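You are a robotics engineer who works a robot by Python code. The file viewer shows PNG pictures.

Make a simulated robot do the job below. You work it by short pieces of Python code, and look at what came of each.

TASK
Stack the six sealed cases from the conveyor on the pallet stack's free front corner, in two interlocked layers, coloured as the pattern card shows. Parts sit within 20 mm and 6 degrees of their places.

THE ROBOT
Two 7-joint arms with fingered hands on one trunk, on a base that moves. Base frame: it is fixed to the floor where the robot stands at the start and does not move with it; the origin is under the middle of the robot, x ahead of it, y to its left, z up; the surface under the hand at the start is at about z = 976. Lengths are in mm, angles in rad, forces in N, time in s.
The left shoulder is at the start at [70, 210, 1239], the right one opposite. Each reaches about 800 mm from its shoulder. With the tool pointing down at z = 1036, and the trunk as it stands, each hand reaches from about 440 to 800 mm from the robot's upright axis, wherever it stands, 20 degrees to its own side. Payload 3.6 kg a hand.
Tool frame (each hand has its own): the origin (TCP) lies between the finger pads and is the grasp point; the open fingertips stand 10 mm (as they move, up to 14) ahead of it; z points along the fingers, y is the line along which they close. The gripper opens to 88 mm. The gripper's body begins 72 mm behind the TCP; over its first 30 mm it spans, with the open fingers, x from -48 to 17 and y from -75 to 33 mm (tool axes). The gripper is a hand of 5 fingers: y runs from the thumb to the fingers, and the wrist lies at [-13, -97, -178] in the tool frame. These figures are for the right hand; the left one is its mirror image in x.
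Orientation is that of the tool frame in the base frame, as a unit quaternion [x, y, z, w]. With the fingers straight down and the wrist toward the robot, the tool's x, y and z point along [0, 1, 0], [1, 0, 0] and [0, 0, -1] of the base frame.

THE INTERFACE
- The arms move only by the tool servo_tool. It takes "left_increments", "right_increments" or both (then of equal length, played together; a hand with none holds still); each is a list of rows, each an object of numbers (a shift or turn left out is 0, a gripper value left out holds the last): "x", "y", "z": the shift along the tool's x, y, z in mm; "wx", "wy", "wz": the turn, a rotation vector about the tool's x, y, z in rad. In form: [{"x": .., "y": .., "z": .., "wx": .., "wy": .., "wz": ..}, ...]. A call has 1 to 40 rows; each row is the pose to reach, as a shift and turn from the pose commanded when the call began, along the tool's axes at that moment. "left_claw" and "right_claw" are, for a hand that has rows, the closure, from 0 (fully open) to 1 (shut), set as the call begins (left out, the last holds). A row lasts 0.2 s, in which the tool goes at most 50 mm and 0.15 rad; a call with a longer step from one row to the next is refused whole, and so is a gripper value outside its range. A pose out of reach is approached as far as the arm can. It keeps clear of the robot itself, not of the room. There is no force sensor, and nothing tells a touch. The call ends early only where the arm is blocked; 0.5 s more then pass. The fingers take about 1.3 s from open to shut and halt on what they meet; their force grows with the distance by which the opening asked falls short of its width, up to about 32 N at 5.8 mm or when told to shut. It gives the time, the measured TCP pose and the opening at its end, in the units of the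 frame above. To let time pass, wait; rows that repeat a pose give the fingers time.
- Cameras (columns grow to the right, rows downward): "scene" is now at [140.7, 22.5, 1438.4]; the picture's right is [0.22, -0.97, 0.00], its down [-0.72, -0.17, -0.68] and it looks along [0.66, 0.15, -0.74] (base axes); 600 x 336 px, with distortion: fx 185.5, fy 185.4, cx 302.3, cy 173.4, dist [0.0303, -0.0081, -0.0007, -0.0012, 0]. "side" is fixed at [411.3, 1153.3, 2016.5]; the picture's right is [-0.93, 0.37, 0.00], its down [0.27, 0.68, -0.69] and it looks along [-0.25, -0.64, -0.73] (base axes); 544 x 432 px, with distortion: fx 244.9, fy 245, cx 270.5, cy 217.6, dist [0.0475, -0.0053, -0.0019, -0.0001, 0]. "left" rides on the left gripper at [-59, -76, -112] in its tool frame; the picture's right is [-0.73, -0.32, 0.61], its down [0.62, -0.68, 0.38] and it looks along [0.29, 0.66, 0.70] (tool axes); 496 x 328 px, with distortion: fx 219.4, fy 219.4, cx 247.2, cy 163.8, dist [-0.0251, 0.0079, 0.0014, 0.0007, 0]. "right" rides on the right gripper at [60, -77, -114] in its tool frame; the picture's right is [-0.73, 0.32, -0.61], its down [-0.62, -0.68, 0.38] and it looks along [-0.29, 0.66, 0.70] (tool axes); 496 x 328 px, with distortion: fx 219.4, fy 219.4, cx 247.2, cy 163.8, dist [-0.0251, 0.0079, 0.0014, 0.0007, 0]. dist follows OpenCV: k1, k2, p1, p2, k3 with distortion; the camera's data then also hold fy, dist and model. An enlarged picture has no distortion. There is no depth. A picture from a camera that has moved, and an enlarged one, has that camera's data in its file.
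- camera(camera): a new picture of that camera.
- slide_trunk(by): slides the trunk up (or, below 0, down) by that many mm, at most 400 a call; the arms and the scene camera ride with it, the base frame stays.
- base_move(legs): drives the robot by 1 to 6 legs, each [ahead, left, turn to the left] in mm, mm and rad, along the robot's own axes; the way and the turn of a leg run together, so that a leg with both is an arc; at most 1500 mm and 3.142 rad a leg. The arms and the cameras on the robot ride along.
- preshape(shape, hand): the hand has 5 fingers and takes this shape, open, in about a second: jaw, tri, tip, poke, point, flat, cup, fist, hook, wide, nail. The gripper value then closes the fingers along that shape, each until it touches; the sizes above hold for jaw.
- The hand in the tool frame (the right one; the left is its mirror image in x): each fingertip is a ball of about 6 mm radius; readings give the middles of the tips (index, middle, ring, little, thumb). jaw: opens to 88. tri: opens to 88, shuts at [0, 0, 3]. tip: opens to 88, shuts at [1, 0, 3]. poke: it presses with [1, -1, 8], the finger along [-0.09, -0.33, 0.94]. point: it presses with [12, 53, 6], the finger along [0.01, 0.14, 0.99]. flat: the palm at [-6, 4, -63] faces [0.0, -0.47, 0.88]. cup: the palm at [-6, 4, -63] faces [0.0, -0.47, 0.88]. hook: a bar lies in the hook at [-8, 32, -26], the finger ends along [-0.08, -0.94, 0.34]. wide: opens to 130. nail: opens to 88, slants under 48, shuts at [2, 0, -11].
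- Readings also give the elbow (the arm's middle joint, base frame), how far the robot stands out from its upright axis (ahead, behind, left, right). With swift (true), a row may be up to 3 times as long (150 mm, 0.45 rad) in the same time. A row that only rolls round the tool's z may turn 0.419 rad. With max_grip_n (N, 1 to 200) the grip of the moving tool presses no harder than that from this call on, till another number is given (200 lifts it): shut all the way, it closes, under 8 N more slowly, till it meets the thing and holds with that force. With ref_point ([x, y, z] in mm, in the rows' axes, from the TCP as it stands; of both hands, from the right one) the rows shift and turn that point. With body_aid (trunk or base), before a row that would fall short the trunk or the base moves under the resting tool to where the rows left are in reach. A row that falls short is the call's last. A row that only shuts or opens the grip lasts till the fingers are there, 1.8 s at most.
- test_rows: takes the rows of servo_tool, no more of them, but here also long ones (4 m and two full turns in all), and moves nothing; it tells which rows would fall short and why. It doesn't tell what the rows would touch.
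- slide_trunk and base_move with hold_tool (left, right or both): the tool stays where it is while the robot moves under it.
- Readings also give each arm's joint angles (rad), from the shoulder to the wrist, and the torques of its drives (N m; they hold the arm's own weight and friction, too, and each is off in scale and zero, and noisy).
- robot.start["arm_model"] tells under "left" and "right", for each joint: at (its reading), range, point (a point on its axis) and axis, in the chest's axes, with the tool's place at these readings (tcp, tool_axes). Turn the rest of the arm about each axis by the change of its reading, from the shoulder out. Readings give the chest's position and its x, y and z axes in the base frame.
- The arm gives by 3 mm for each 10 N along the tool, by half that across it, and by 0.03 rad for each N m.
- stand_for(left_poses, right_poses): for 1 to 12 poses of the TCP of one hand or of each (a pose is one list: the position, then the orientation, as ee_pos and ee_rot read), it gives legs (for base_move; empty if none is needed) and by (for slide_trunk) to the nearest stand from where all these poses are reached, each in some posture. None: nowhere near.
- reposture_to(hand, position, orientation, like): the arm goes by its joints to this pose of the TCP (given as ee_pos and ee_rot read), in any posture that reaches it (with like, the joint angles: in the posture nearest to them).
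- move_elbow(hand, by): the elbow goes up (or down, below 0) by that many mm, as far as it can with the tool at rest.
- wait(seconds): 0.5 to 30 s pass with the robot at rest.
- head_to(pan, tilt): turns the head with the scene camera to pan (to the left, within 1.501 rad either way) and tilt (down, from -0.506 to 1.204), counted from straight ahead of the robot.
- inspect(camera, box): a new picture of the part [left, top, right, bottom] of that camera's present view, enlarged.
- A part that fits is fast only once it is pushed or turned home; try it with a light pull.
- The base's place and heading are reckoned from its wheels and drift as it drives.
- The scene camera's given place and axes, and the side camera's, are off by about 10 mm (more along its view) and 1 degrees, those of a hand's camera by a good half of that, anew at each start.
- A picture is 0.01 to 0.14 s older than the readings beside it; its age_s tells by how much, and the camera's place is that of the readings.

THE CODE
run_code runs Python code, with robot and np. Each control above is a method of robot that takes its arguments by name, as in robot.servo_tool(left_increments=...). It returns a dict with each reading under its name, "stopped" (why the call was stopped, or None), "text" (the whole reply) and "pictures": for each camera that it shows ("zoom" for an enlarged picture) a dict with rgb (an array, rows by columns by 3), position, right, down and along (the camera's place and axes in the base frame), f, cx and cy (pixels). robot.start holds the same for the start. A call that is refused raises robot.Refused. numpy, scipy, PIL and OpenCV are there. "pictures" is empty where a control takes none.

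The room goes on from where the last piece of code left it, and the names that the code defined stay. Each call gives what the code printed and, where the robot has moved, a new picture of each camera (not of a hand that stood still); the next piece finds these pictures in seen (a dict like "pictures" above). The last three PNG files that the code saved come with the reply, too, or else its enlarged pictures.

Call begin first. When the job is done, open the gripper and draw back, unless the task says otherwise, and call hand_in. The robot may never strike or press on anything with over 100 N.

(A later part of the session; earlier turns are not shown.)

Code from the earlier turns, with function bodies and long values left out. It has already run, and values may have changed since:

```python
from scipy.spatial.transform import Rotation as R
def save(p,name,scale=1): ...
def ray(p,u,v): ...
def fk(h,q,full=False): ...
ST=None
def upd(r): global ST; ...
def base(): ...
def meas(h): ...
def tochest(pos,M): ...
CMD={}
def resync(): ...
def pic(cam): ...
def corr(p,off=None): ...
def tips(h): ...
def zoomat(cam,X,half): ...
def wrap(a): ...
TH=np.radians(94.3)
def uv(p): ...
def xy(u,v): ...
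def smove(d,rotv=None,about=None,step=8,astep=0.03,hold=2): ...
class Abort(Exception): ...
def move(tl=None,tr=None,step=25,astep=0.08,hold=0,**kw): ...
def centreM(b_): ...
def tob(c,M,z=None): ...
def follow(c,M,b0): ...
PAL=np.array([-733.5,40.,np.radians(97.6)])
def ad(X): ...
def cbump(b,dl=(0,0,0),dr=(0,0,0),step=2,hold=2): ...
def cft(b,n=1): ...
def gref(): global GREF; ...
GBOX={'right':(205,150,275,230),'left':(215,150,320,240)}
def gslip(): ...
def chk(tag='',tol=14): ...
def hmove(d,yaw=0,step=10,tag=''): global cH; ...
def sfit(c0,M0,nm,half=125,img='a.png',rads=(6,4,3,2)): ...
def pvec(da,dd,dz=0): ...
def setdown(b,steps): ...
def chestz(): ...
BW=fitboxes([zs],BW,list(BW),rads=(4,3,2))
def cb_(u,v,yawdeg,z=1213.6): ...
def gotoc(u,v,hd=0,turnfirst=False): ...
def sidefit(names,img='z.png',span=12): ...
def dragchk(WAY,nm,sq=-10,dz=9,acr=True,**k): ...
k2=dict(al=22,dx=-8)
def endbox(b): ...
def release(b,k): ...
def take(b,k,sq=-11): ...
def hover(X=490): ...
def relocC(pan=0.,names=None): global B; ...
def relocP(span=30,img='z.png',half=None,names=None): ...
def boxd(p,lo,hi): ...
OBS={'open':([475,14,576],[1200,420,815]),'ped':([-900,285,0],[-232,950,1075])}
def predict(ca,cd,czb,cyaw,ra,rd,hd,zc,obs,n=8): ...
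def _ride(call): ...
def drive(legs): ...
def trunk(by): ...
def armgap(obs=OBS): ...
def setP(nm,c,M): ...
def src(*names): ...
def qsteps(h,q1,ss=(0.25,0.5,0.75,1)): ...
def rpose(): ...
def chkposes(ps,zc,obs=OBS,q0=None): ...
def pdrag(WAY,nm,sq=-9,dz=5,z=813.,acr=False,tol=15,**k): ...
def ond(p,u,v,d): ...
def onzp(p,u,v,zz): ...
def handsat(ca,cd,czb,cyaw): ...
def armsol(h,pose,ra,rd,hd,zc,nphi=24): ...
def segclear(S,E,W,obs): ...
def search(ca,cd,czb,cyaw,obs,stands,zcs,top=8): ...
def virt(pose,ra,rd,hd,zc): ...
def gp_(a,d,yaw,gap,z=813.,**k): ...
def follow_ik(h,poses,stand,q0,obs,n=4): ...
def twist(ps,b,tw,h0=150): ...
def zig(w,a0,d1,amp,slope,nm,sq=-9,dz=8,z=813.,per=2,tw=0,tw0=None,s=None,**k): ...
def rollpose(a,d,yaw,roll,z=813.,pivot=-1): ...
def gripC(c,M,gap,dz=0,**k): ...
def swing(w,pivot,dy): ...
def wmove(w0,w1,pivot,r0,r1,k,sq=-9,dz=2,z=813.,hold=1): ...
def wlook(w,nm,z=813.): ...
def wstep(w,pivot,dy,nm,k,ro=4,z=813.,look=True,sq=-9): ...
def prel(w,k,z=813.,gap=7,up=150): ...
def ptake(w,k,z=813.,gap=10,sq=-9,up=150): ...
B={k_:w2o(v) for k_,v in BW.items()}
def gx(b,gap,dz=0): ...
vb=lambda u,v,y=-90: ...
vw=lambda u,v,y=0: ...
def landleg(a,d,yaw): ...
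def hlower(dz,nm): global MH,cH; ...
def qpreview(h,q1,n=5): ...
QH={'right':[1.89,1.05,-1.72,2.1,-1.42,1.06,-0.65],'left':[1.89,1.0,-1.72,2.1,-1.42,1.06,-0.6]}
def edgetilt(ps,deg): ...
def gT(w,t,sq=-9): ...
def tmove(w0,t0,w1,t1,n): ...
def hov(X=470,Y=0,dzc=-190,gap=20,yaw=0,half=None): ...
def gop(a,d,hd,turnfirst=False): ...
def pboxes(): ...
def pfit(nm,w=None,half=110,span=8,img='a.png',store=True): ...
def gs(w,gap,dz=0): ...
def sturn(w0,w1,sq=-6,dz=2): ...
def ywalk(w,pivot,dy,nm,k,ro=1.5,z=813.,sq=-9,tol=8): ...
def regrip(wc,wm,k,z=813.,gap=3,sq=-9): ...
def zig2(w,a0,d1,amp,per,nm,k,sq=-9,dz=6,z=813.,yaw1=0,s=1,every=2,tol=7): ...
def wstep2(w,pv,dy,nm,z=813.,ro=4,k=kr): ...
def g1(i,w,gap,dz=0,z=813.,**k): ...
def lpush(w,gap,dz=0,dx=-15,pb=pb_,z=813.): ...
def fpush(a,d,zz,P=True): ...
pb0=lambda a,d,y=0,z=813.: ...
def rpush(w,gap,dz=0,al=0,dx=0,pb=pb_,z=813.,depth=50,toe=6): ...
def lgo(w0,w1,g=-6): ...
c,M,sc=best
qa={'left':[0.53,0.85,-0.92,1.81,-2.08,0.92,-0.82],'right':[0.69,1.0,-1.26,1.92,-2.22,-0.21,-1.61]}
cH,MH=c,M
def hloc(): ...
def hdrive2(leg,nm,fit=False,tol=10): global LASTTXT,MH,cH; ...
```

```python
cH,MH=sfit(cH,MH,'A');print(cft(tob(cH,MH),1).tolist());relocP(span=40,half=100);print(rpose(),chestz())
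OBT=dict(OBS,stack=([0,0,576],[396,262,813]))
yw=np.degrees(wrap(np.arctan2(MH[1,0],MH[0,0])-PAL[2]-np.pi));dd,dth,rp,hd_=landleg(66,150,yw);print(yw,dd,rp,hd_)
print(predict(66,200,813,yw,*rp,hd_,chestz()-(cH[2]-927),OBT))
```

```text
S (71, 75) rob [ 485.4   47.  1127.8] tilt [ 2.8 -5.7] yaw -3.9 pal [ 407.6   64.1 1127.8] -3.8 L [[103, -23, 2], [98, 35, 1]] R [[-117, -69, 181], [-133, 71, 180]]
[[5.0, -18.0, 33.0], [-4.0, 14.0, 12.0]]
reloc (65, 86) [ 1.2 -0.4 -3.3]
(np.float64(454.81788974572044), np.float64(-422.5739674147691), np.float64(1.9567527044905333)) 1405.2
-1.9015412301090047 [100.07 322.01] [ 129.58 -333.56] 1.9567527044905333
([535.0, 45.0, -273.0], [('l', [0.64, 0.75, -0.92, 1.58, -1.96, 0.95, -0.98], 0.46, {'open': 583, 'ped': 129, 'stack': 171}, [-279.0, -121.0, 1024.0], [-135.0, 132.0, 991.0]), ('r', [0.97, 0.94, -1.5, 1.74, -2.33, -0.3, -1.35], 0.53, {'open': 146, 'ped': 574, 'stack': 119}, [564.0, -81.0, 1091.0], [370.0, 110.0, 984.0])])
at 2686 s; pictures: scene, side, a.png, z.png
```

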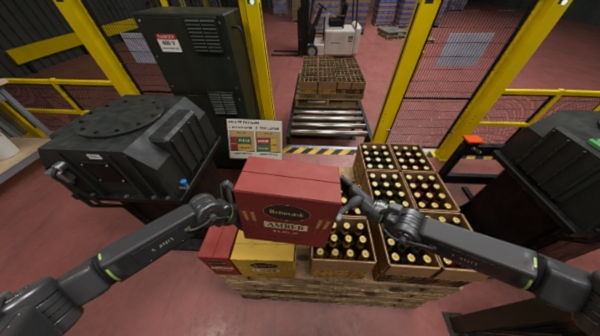

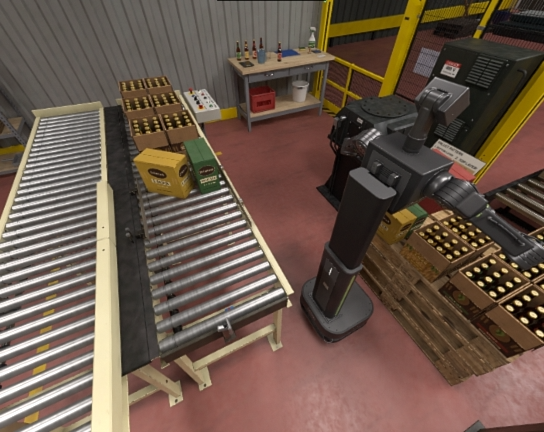

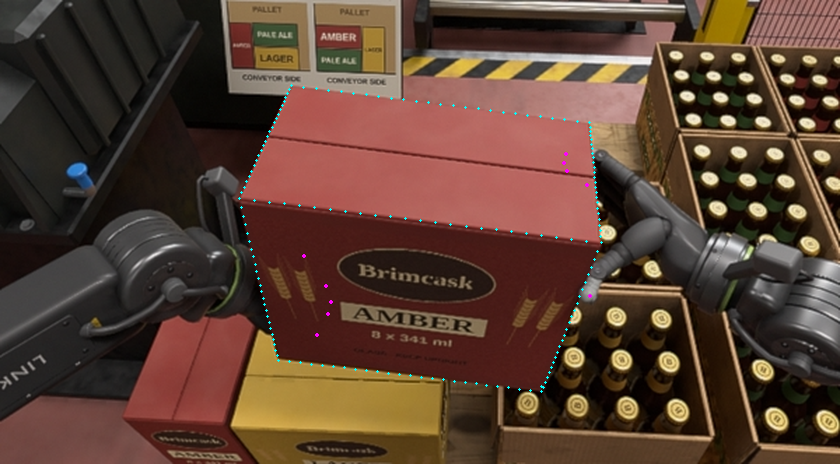

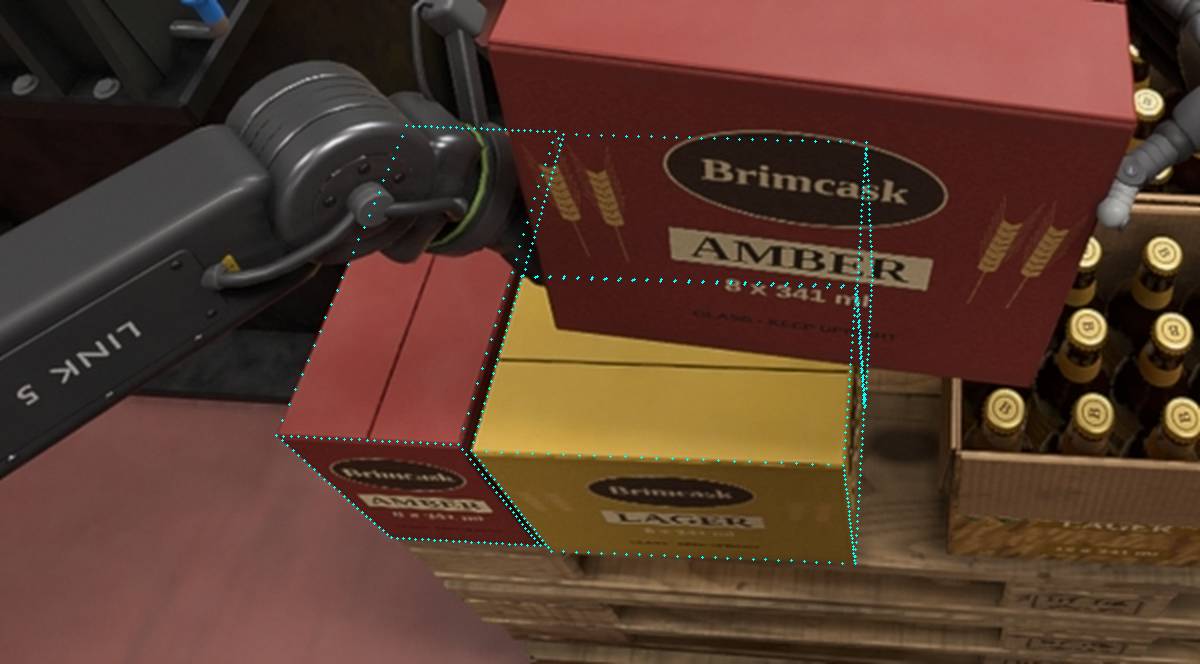

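```python
def hdrive2(leg,nm,fit=False,tol=10):
    global cH,MH,LASTTXT
    b0=base();l0=hloc();t0=ST['t'];g0=gslip()
    _ride(lambda:robot.base_move(legs=[[float(x) for x in leg]]));cH,MH=follow(cH,MH,b0);dl=hloc()-l0;g=gslip()
    print(np.round(leg,2),'dt',round(ST['t']-t0,1),ST['stopped'],'hands',dl.round(0).tolist(),g)
    if ST['stopped'] or np.abs(dl[0]-dl[1]).max()>4 or max(abs(g[0][0]-g0[0][0]),abs(g[0][1]-g0[0][1]))>6: raise Abort('grip changed')
    if fit: cH,MH=sfit(cH,MH,nm)
gref();OBA=OBT;hlower(-110,'A')
dd,dth,rp,hd_=landleg(78,150,yw)
hdrive2([dd[0]*0.5,dd[1]*0.5,0],'A')
dd,dth,rp,hd_=landleg(78,150,np.degrees(wrap(np.arctan2(MH[1,0],MH[0,0])-PAL[2]-np.pi)))
hdrive2([dd[0],dd[1],0],'A',fit=True);relocP(span=15,half=110);print(rpose(),ad(cH))
```

```text
-110 [[-6.0, -28.0, 40.0], [-5.0, 12.0, 9.0]] [(0, 1, 0.98), (0, 1, 0.99)] [46, 49, 43, 27] [0.53, 0.87, -0.92, 1.81, -2.03, 0.91, -0.85] [0.74, 1.03, -1.3, 1.94, -2.22, -0.22, -1.56]
S (75, 82) rob [ 485.8   47.1 1017.3] tilt [ 2.6 -6. ] yaw -3.7 pal [ 391.2   61.4 1017.3] -1.7 L [[103, -21, 1], [98, 36, 1]] R [[-118, -68, 182], [-133, 72, 181]]
[{'open': 339, 'ped': 463, 'stack': 216}, {'open': 211, 'ped': 928, 'stack': 346}]
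[ 49.57 155.63   0.  ] dt 7.8 None hands [[2.0, 1.0, -2.0], [2.0, 2.0, -3.0]] [(1, 0, 0.99), (1, 0, 0.99)]
[ 56.45 149.08   0.  ] dt 7.7 None hands [[1.0, -3.0, 3.0], [1.0, -2.0, 3.0]] [(1, 1, 0.98), (2, -1, 0.98)]
S (78, 79) rob [ 491.9   51.2 1017.2] tilt [ 2.9 -6. ] yaw -4.0 pal [  74.8  155.3 1017.2] -1.7 L [[101, -23, 3], [97, 31, 2]] R [[-118, -70, 183], [-133, 71, 182]]
reloc (87, 119) [ 0.6 -0.3  0.9]
(np.float64(145.3847213952507), np.float64(-334.7613477345074), np.float64(1.799077820404721)) [  78.76  155.27 1017.17]
at 2705 s; pictures: scene, right, left, side, a.png, z.png
```

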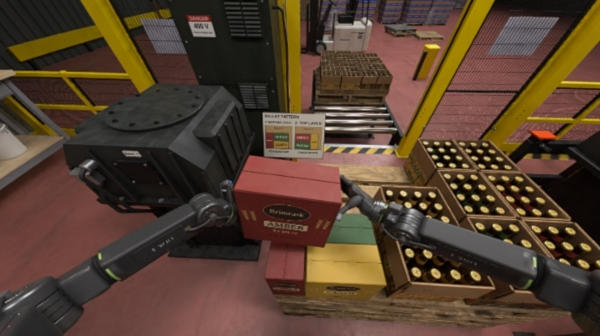

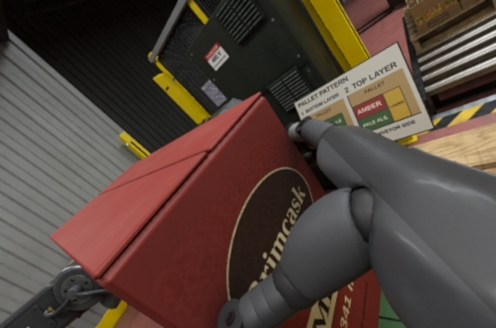

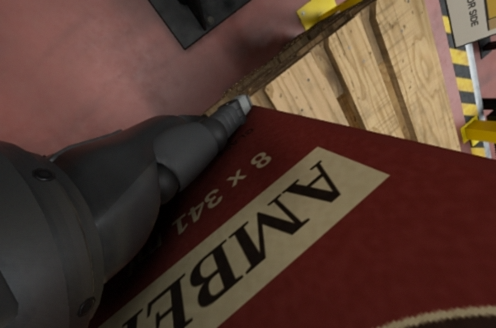

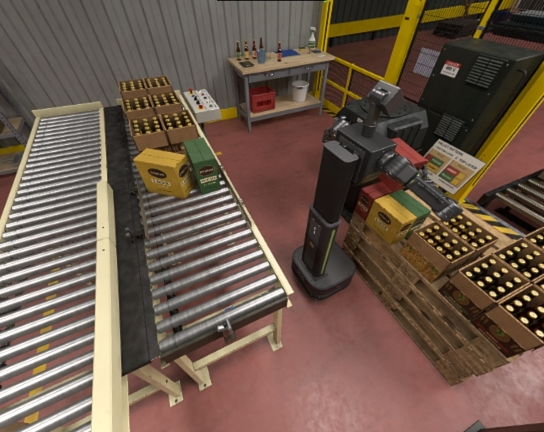

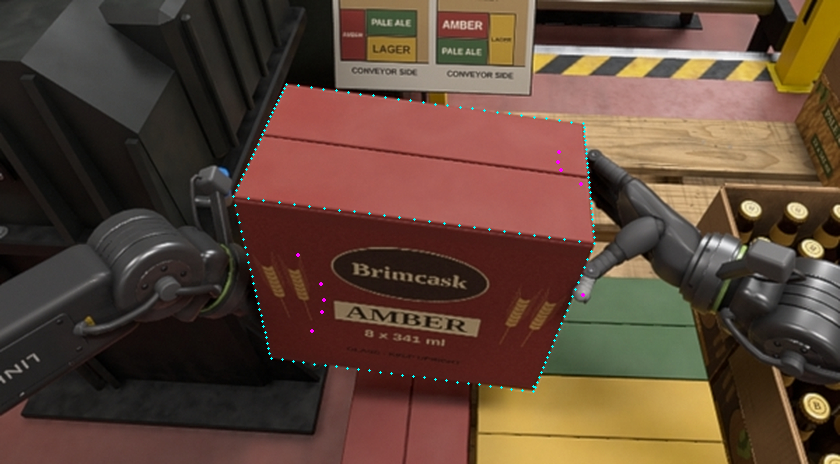

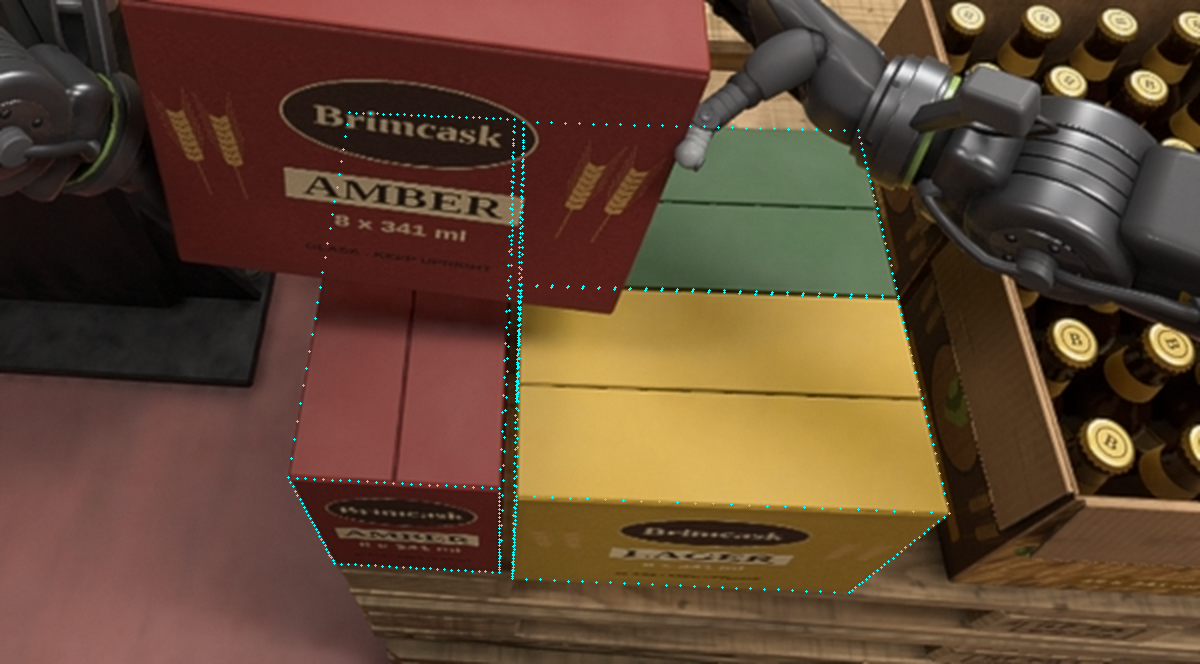

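```python
hlower(-50,'A');hmove(pvec(2,50,0),step=6);cH,MH=sfit(cH,MH,'A');print(cft(tob(cH,MH),1).tolist(),[ad(t).round(0).tolist() for t in tips('left')])
```

```text
-50 [[-6.0, -28.0, 40.0], [-5.0, 12.0, 9.0]] [(2, 1, 0.98), (2, -1, 0.98)] [46, 49, 43, 28] [0.53, 0.87, -0.92, 1.8, -2.03, 0.9, -0.86] [0.75, 1.03, -1.32, 1.94, -2.21, -0.22, -1.57]
S (83, 84) rob [491.6  51.2 967.2] tilt [ 3. -6.] yaw -3.9 pal [ 78.8 155.  967.2] -2.1 L [[102, -23, 2], [98, 33, 1]] R [[-119, -70, 184], [-134, 71, 183]]
[{'open': 580, 'ped': 184, 'stack': 197}, {'open': 176, 'ped': 608, 'stack': 161}]
 [[-9.0, -29.0, 45.0], [-5.0, 10.0, 16.0]] [(2, 1, 0.98), (3, -1, 0.97)] [46, 49, 43, 28] [0.64, 0.76, -0.92, 1.6, -1.96, 0.94, -0.97] [0.97, 0.95, -1.51, 1.74, -2.3, -0.31, -1.37]
S (83, 83) rob [542.3  47.6 966.3] tilt [ 3.1 -6.3] yaw -4.0 pal [ 80.7 205.8 966.3] -2.2 L [[101, -23, 1], [98, 33, -1]] R [[-118, -69, 183], [-133, 72, 182]]
[[9.0, -20.0, 34.0], [2.0, 17.0, 10.0]] [[-32.0, 226.0, 859.0], [-26.0, 211.0, 852.0], [-26.0, 196.0, 854.0], [-29.0, 171.0, 860.0], [-62.0, 255.0, 867.0]]
at 2710 s; pictures: scene, right, left, side, a.png
```

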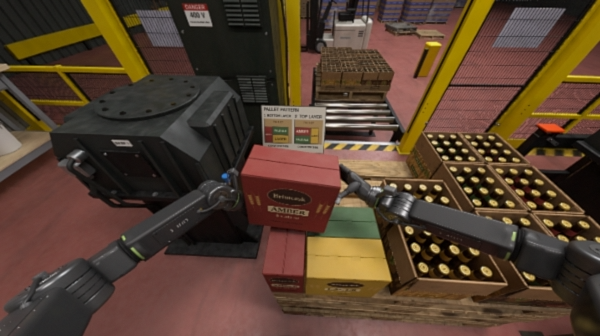

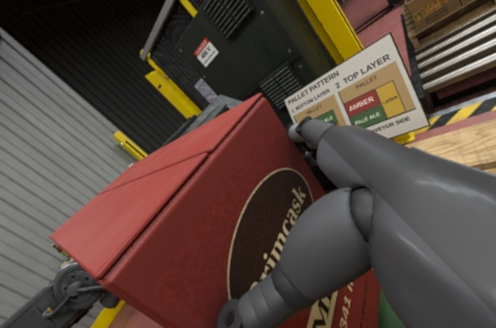

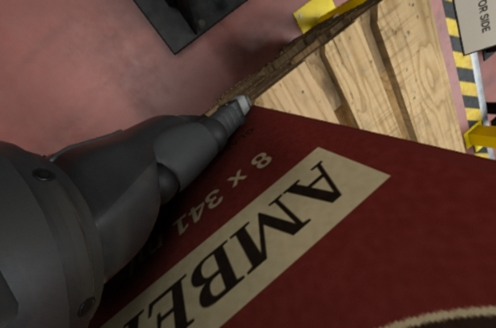

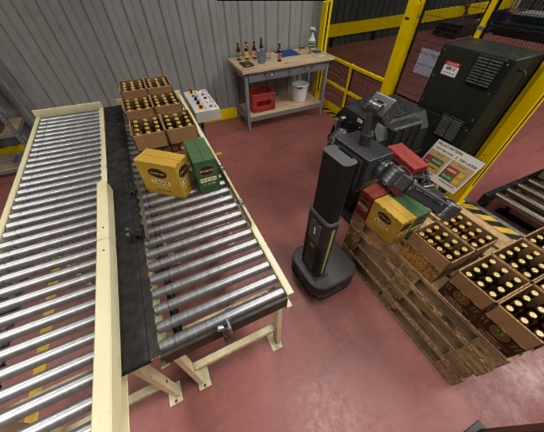

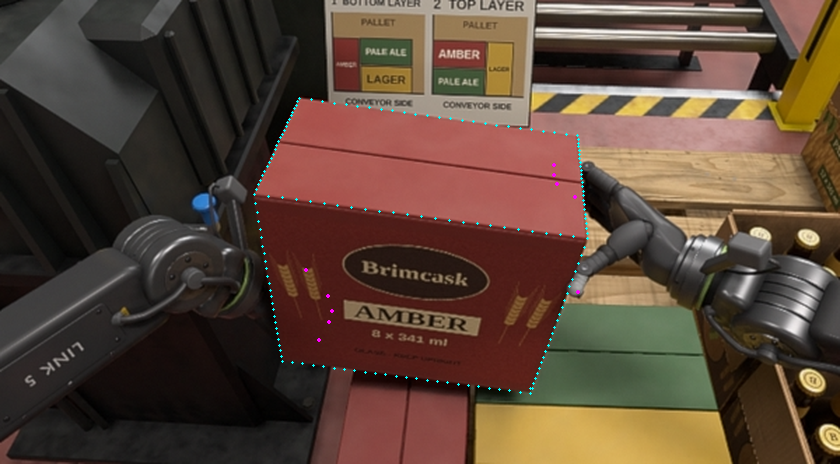

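```python
def level(fr=0.8):
    global cH,MH
    rv=np.cross(MH[:,2],[0,0,1.])*fr;pv=cH+MH@[-128,0,-118.5];smove([0,0,0],rv,pv,astep=0.012,hold=1);Rm=R.from_rotvec(rv).as_matrix();cH=pv+Rm@(cH-pv);MH=Rm@MH;chk('level')
level(0.8);cH,MH=sfit(cH,MH,'A');print([ad(t).round(0).tolist() for t in tips('left')])
bS=tob(cH,MH)
setdown(bS,[((0,0,-8),(0,0,-8)),((0,0,-8),(0,0,-8))]);print(cft(bS,1).tolist())
c,M=sfit(cH-[0,0,16],MH,'A')
```

```text
level [[-5.0, -25.0, 45.0], [-3.0, 10.0, 16.0]] [(1, 3, 0.97), (2, -2, 0.96)] [46, 49, 43, 28] [0.56, 0.76, -0.89, 1.55, -1.87, 0.81, -1.11] [0.89, 0.94, -1.39, 1.82, -2.28, -0.17, -1.52]
S (82, 82) rob [535.1  60.3 956.7] tilt [ 0.4 -1.1] yaw -3.6 pal [ 68.4 198.2 956.7] -1.8 L [[100, -23, 2], [96, 33, 1]] R [[-119, -69, 182], [-134, 71, 181]]
[[-33.0, 223.0, 842.0], [-27.0, 209.0, 834.0], [-26.0, 193.0, 835.0], [-31.0, 167.0, 841.0], [-63.0, 252.0, 850.0]]
[[-1.0, -26.0, 48.0], [-6.0, 6.0, 16.0]] 832.0
[[-4.0, -29.0, 49.0], [-1.0, 10.0, 13.0]] 824.0
[[10.0, -17.0, 31.0], [-0.0, 14.0, 11.0]]
S (70, 84) rob [534.3  60.1 940.1] tilt [ 1.  -1.4] yaw -3.9 pal [ 68.5 197.4 940.1] -2.1 L [[101, -23, 0], [97, 32, -1]] R [[-118, -69, 185], [-134, 71, 182]]
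at 2716 s; pictures: scene, right, left, side, a.png
```

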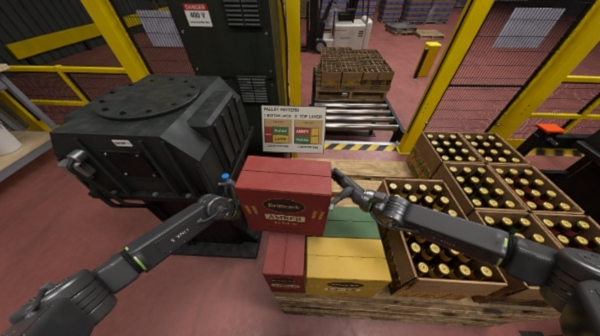

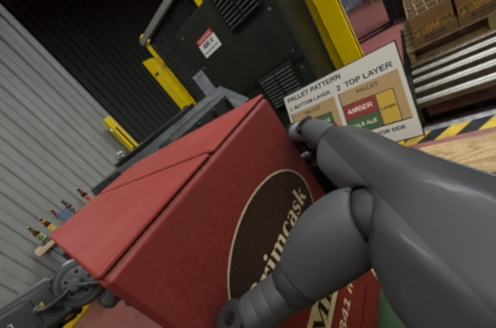

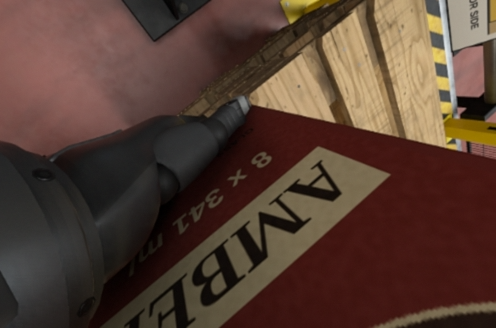

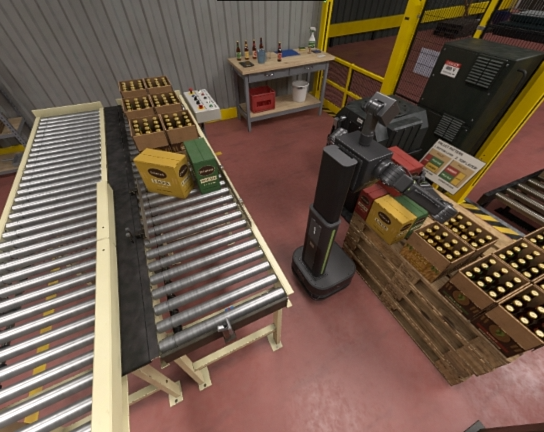

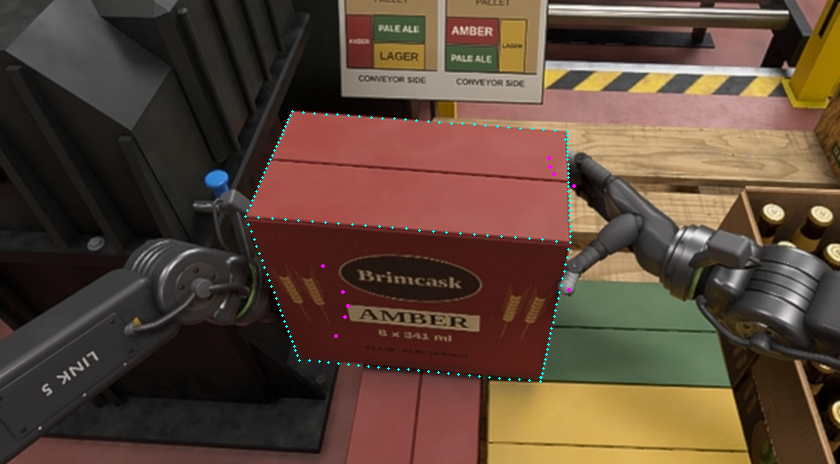

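```python
for st_ in [((4,0,-8),(4,0,-8)),((0,0,-8),(0,0,-6)),((0,1,-8),(0,0,-4)),((0,2,-8),(0,-1,0))]:
    setdown(bS,[st_]);print('   ',cft(bS,1).tolist())
c,M=sfit(c-[0,0,12],M,'A')
```

```text
[[2.0, -30.0, 46.0], [-6.0, 8.0, 11.0]] 817.0
    [[8.0, -18.0, 32.0], [4.0, 15.0, 9.0]]
[[2.0, -28.0, 40.0], [-2.0, 6.0, 9.0]] 812.0
    [[11.0, -17.0, 29.0], [4.0, 12.0, 4.0]]
[[-1.0, -27.0, 30.0], [2.0, 3.0, 2.0]] 809.0
    [[6.0, -14.0, 18.0], [1.0, 8.0, 1.0]]
[[-4.0, -19.0, 21.0], [-2.0, 2.0, 2.0]] 809.0
    [[3.0, -9.0, 8.0], [4.0, 9.0, -0.0]]
S (77, 83) rob [538.2  62.6 926.6] tilt [ 0.  -0.2] yaw -3.4 pal [ 65.9 201.2 926.6] -1.6 L [[100, -21, 0], [96, 29, -8]] R [[-121, -70, 181], [-134, 71, 180]]
at 2725 s; pictures: scene, right, left, side, a.png
```

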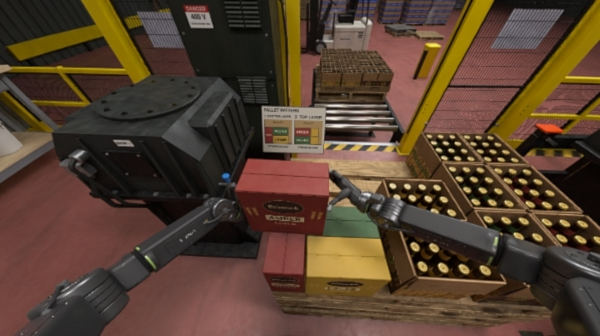

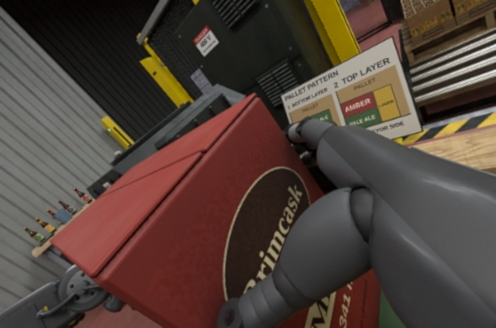

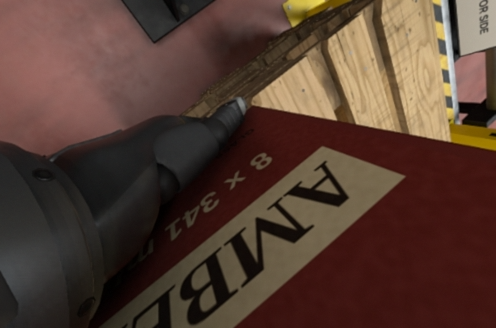

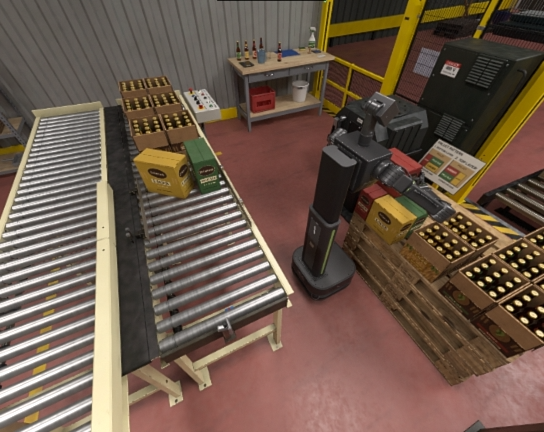

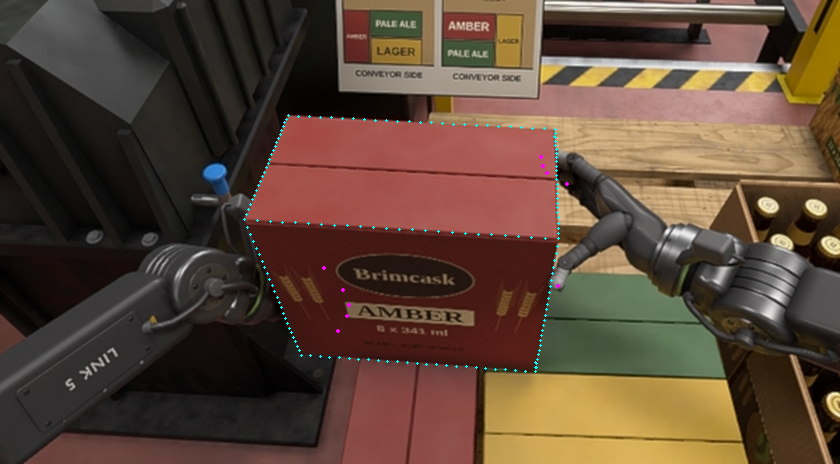

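```python
for st_ in [((0,3,-7),(0,-3,0)),((0,2,-7),(0,-4,0)),((0,2,-6),(0,-6,0))]:
    setdown(bS,[st_]);print('   ',cft(bS,1).tolist())
c,M=sfit(c,M,'A')
cbump(bS,(0,55,0),(0,-38,0),step=6,hold=1);resync();HOLD=False
c,M=sfit(c,M,'A');setP('A2',c,M);print(armgap(OBT))
```

```text
[[-5.0, -8.0, 10.0], [5.0, -0.0, 1.0]] 802.0
    [[4.0, -4.0, -1.0], [1.0, 4.0, -1.0]]
[[-5.0, -7.0, 8.0], [0.0, -8.0, -4.0]] 795.0
    [[6.0, -1.0, -2.0], [-3.0, -1.0, 2.0]]
[[-6.0, -8.0, 7.0], [-5.0, -8.0, -9.0]] 790.0
    [[5.0, -1.0, -2.0], [-1.0, 1.0, 0.0]]
S (81, 83) rob [538.3  62.6 926.7] tilt [ 0.  -0.2] yaw -3.4 pal [ 65.9 201.3 926.7] -1.6 L [[102, -22, -19], [100, 24, -22]] R [[-132, -71, 185], [-142, 71, 184]]
S (80, 83) rob [538.2  62.6 926.8] tilt [ 0.  -0.2] yaw -3.4 pal [ 65.9 201.2 926.8] -1.6 L [[156, -22, -19], [154, 24, -21]] R [[-170, -70, 184], [-181, 72, 183]]
[{'open': 624, 'ped': 110, 'stack': 178}, {'open': 147, 'ped': 622, 'stack': 141}]
at 2734 s; pictures: scene, right, left, side, a.png
```

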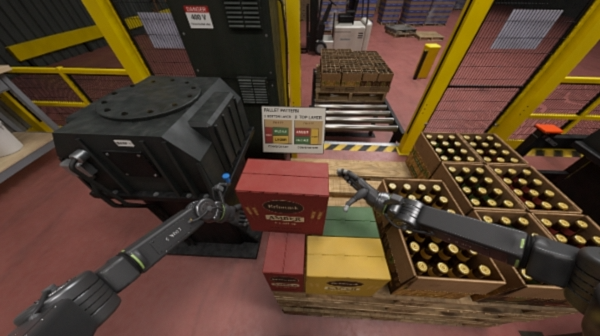

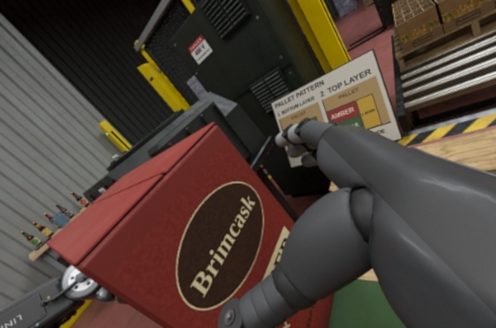

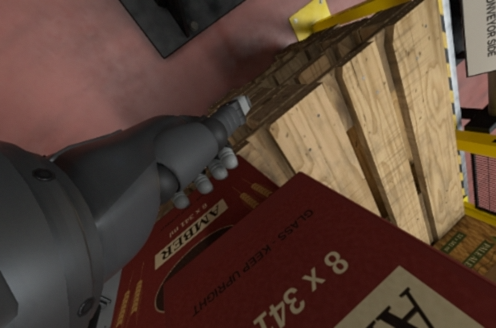

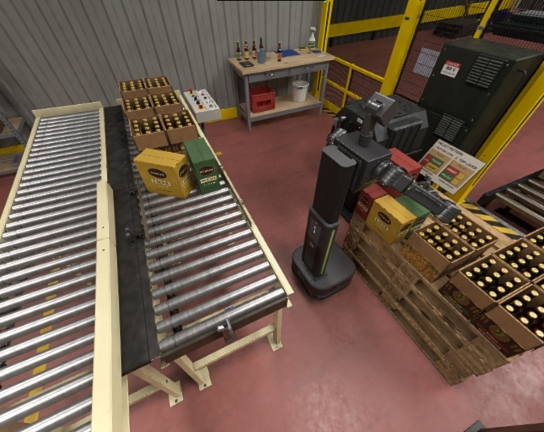

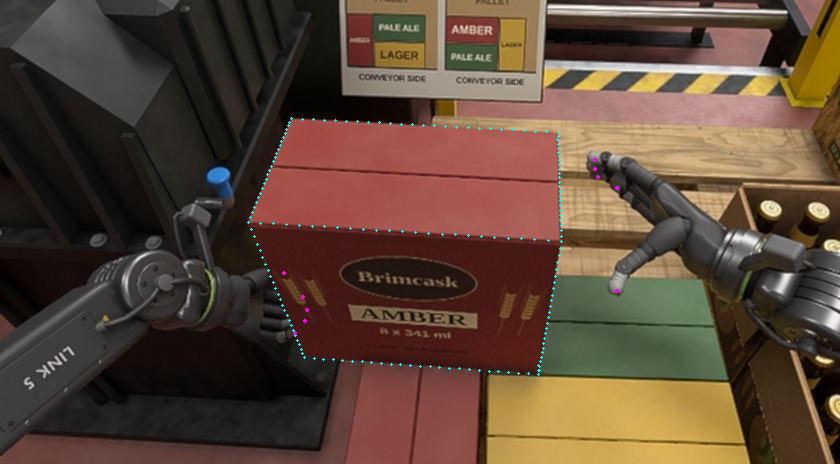

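```python
cbump(bS,(0,12,0),(0,-8,0),step=6,hold=1);resync();trunk(1400-chestz());resync();drive([[-170,0,0]]);resync()
upd(robot.preshape(shape='flat',hand='left'));upd(robot.preshape(shape='flat',hand='right'));resync()
qpreview('right',QH['right']);qpreview('left',QH['left']);print(rpose())
```

```text
base [-300.5  243.6] -169.65
right [([252.0, 111.0, 1154.0], 304), ([258.0, 148.0, 1182.0], 382), ([263.0, 139.0, 1203.0], 465), ([272.0, 89.0, 1222.0], 543), ([297.0, 9.0, 1244.0], 611)]
left [([-119.0, 67.0, 889.0], 279), ([-51.0, 113.0, 1026.0], 281), ([-11.0, 100.0, 1131.0], 357), ([-2.0, 54.0, 1201.0], 445), ([-17.0, -7.0, 1242.0], 522)]
(np.float64(150.04070900618916), np.float64(-505.4307702429544), np.float64(2.028260938457076))
at 2743 s; pictures: scene, right, left, side
```

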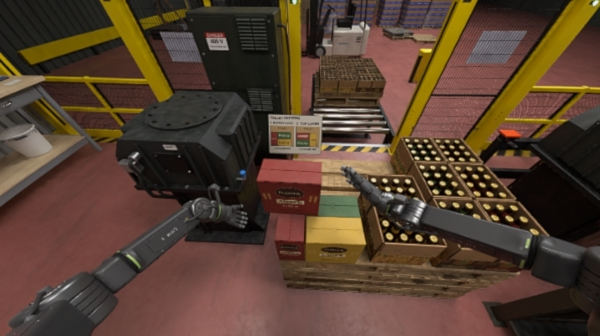

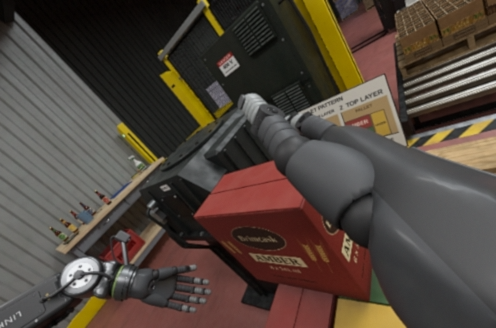

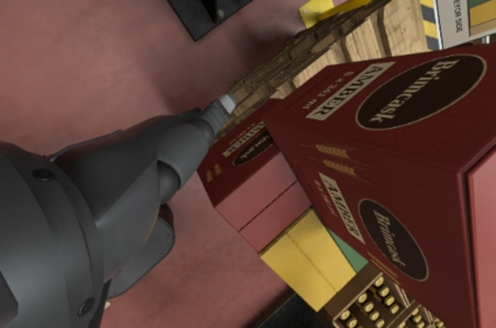

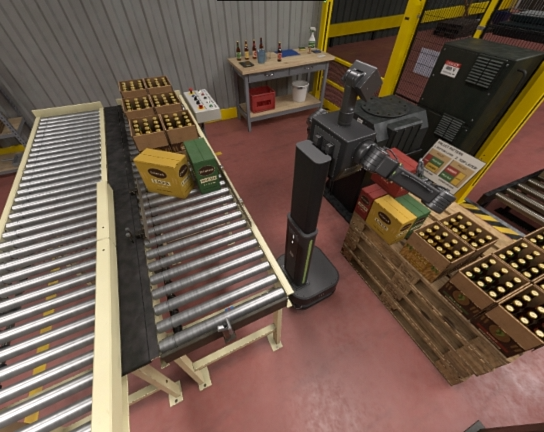

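```python
p_,M_=CMD['left'];move((p_+pvec(0,-50,230),M_),None,step=25,hold=1);resync()
qpreview('left',QH['left'])
```

```text
left [([-118.0, 14.0, 1119.0], 406), ([-66.0, 18.0, 1157.0], 424), ([-30.0, 13.0, 1190.0], 453), ([-14.0, 3.0, 1219.0], 488), ([-18.0, -8.0, 1244.0], 523)]
at 2745 s; pictures: scene, left, side
```

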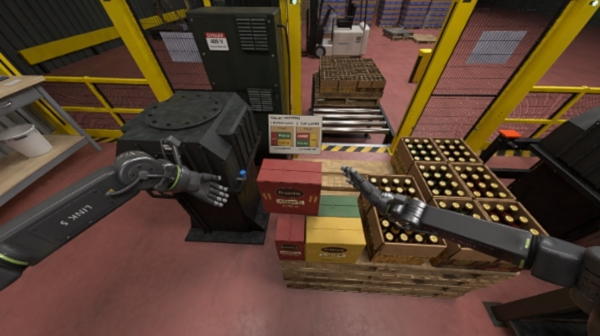

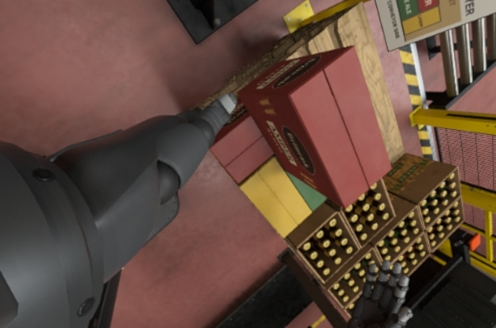

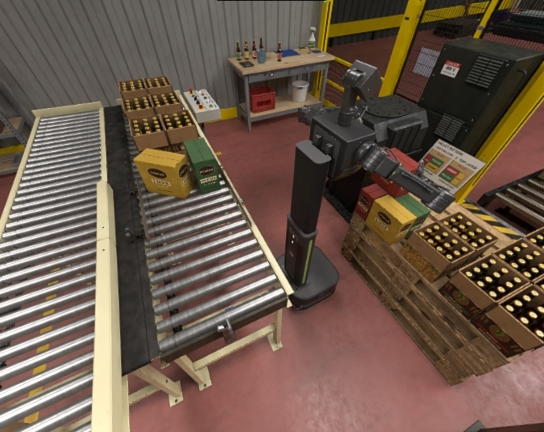

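```python
qsteps('left',QH['left'],(0.5,1));qsteps('right',QH['right'],(0.35,0.7,1));hover(470);resync()
relocP(span=15,half=90,names=['A1','L1','P2'])
for n_ in ('A1','L1','A2'): pfit(n_,half=90)
drive([[40,0,0]]);b_=base();drive([[0,0,wrap(TH-np.pi/2-b_[2])]])
relocC();gotoc(560,-470,0);relocC();print(uv(base()[:2]).round(0),np.degrees(wrap(base()[2]-TH+np.pi/2)).round(1))
z=zoomat('scene',np.r_[xy(860,60),1100],110);save(z,'z.png',1.6)
```

```text
left [1.218, 1.072, -1.145, 2.042, -1.543, 1.077, -0.759] [ 498.  120. 1264.]
left [1.92, 0.993, -1.745, 2.103, -1.408, 1.051, -0.595] [ 478.   95. 1310.]
right [1.278, 1.033, -1.602, 1.85, -2.058, 0.129, -1.117] [ 571. -106. 1220.]
right [1.567, 1.047, -1.611, 1.99, -1.716, 0.661, -0.874] [ 548. -101. 1277.]
right [1.845, 1.059, -1.665, 2.107, -1.431, 1.08, -0.644] [ 481. -112. 1311.]
reloc (102, 126) [0.5 2.1 0. ]
U A1 (50, 69) [ 64.1 133.2 -89.1]
U L1 (82, 83) [266.8  67.1   0.7]
U A2 (71, 74) [ 66.3 199.3  -1.8]
base [-339.1  237.6] -169.77
base [-338.8  229.4] 6.59
reloc (50, 56) [-0.6 -0.5 -6. ]
base [-183.8 -110.9] 5.56
reloc (90, 108) [-2.9 -0.2  1.1]
[ 556. -469.] -0.2
at 2770 s; pictures: scene, right, left, side, a.png, z.png
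```

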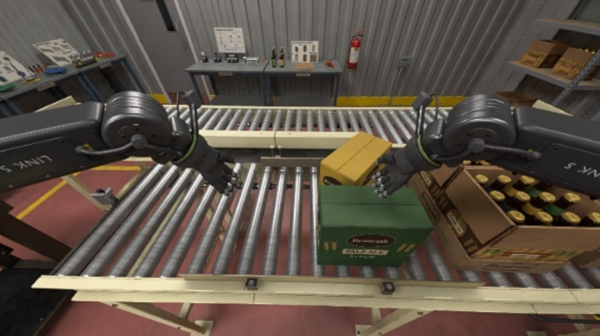

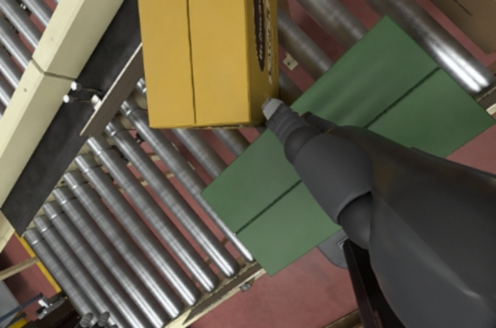

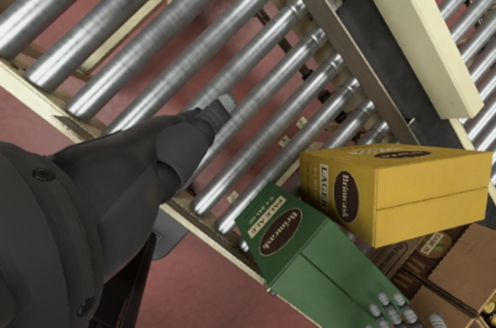

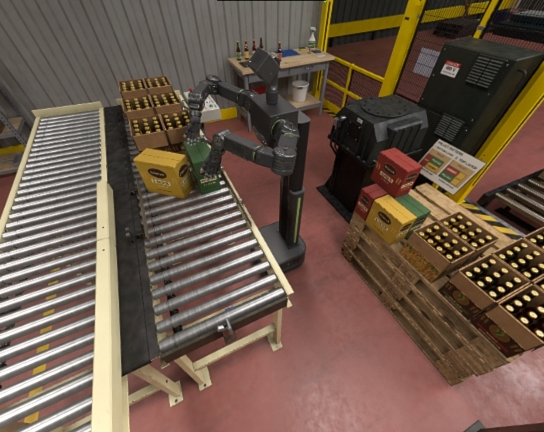

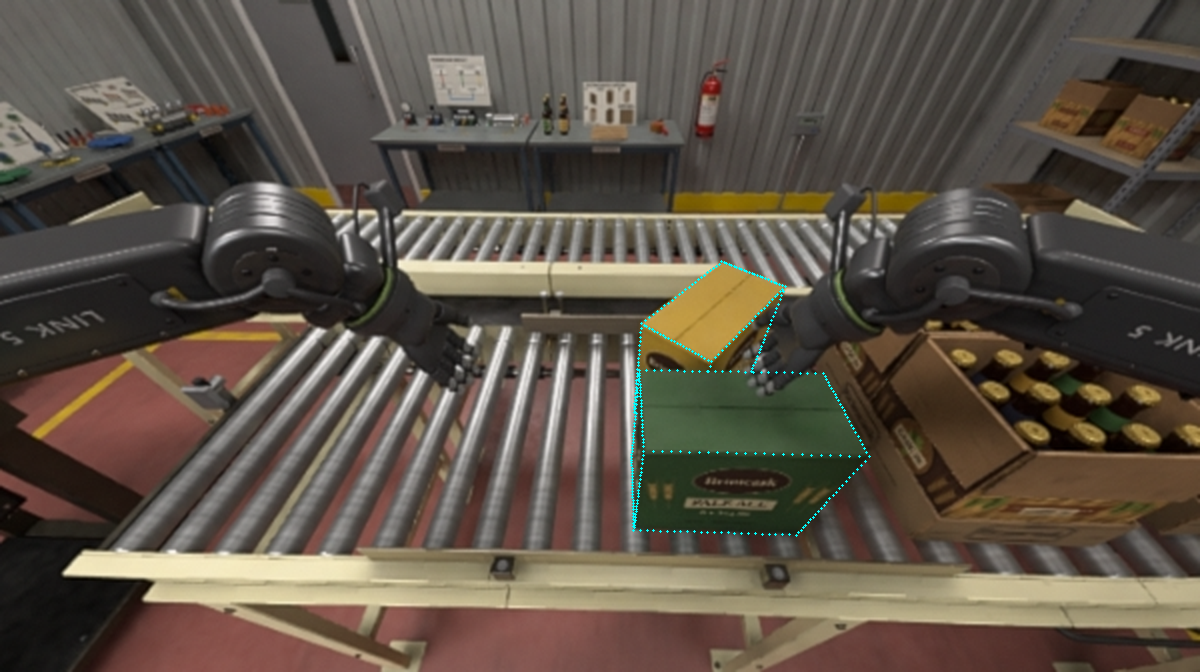

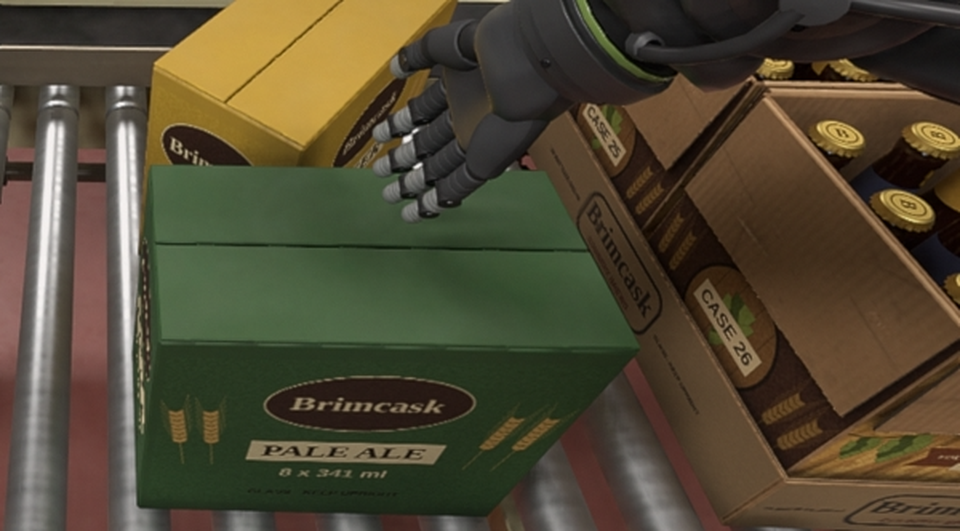

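```python
pc=corr(pic('scene'))
for (u_,v_,z_) in ((465,268,976),(516,226,1220),(466,167,1220)):
    o,r=ray(pc,u_,v_);X=o+r*(z_-o[2])/r[2];print(uv(X).round(0))
c,M=sfit(*centreM(endbox(B['P1'])),'P');be=tob(c,M,1213.6);u0,v0=uv(be);y0=np.degrees(wrap(be[2]-TH));print(u0,v0,y0)
```

```text
[1061.  -69.]
[1032.  -67.]
[1044.  132.]
S (80, 92) rob [ 464.5 -169.9 1094.1] tilt [ 0.1 -0.2] yaw -0.3 pal [ -377.3 -1059.5  1094.1] 179.7 L [[343, -40, 286], [345, 19, 285]] R [[-6, -30, 271], [-6, -51, 333]]
727.400314440772 -5.479372053820673 -0.5591970750024117
at 2770 s; pictures: a.png
```

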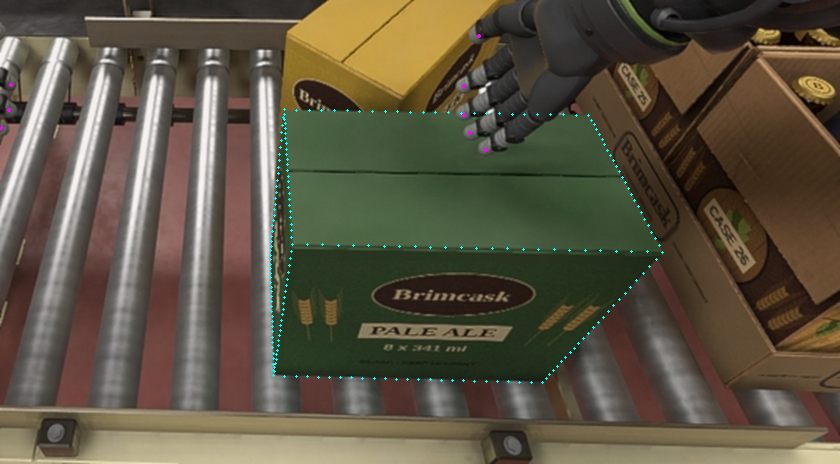

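```python
take(be,k2,-9)
dragchk([(u0,v0,y0),(620,-4,0),(500,-3,0),(385,-1,0)],'P1',sq=-9,dz=5,acr=False,**k2)
release(cb_(387,-1,0),k2);resync();hover(490);resync()
gotoc(205,-480,0);sidefit(['P1','L2']);relocC()
c,M=sfit(*centreM(endbox(B['P1'])),'P');be=tob(c,M,1213.6);u0,v0=uv(be);y0=np.degrees(wrap(be[2]-TH));print(u0,v0,y0)
take(be,k2,-9)
dragchk([(u0,v0,y0),(270,0,0),(150,0,0),(30,0,0)],'P1',sq=-9,dz=5,acr=False,**k2)
release(cb_(31,0,0),k2);resync();hover(490);resync()
```

```text
squeeze [[-6.0, -21.0, -4.0], [-5.0, 14.0, -8.0]]
[620  -4   0] [[-2.0, -12.0, -1.0], [-3.0, 24.0, -1.0]] (62, 70) uv [615.  -5.] z 1099.0 up(u,v) [ 0.3 -0.3] yaw 0.0
[500  -3   0] [[0.0, -14.0, -3.0], [-6.0, 25.0, -7.0]] (61, 71) uv [505.  -5.] z 1091.0 up(u,v) [-0.1 -0.4] yaw 1.0
[385  -1   0] [[4.0, -13.0, -9.0], [-9.0, 25.0, -11.0]] (68, 81) uv [386.  -4.] z 1094.0 up(u,v) [ 0.2 -0.2] yaw 1.5
base [-232.7  244. ] 6.3
P1 (45, 63) [380.  -5.] 0.5
L2 (78, 100) [737. 216.] -131.6
reloc (65, 81) [-0.4 -7.4  1.5]
S (80, 93) rob [ 478.  -188.6 1094. ] tilt [ 0.1 -0.2] yaw 1.0 pal [  -31.6 -1058.3  1094. ] -179.0 L [[364, -55, 285], [363, 4, 283]] R [[12, -36, 272], [7, -58, 331]]
381.7136219936289 -4.859608876340302 0.6938999283954184
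squeeze [[-5.0, -23.0, -7.0], [-0.0, 14.0, -1.0]]
[270   0   0] [[-4.0, -14.0, -1.0], [-5.0, 25.0, 0.0]] (72, 80) uv [280.  -2.] z 1093.0 up(u,v) [ 0.2 -0.3] yaw 1.8
[150   0   0] [[-4.0, -9.0, -4.0], [-8.0, 34.0, 1.0]] (74, 83) uv [161.  -1.] z 1094.0 up(u,v) [ 0.2 -0.3] yaw 1.4
[30  0  0] [[-3.0, -16.0, 0.0], [-8.0, 18.0, -0.0]] (78, 85) uv [36. -2.] z 1094.0 up(u,v) [ 0.3 -0.3] yaw 1.4
at 2838 s; pictures: scene, right, left, side, z.png, a.png
```

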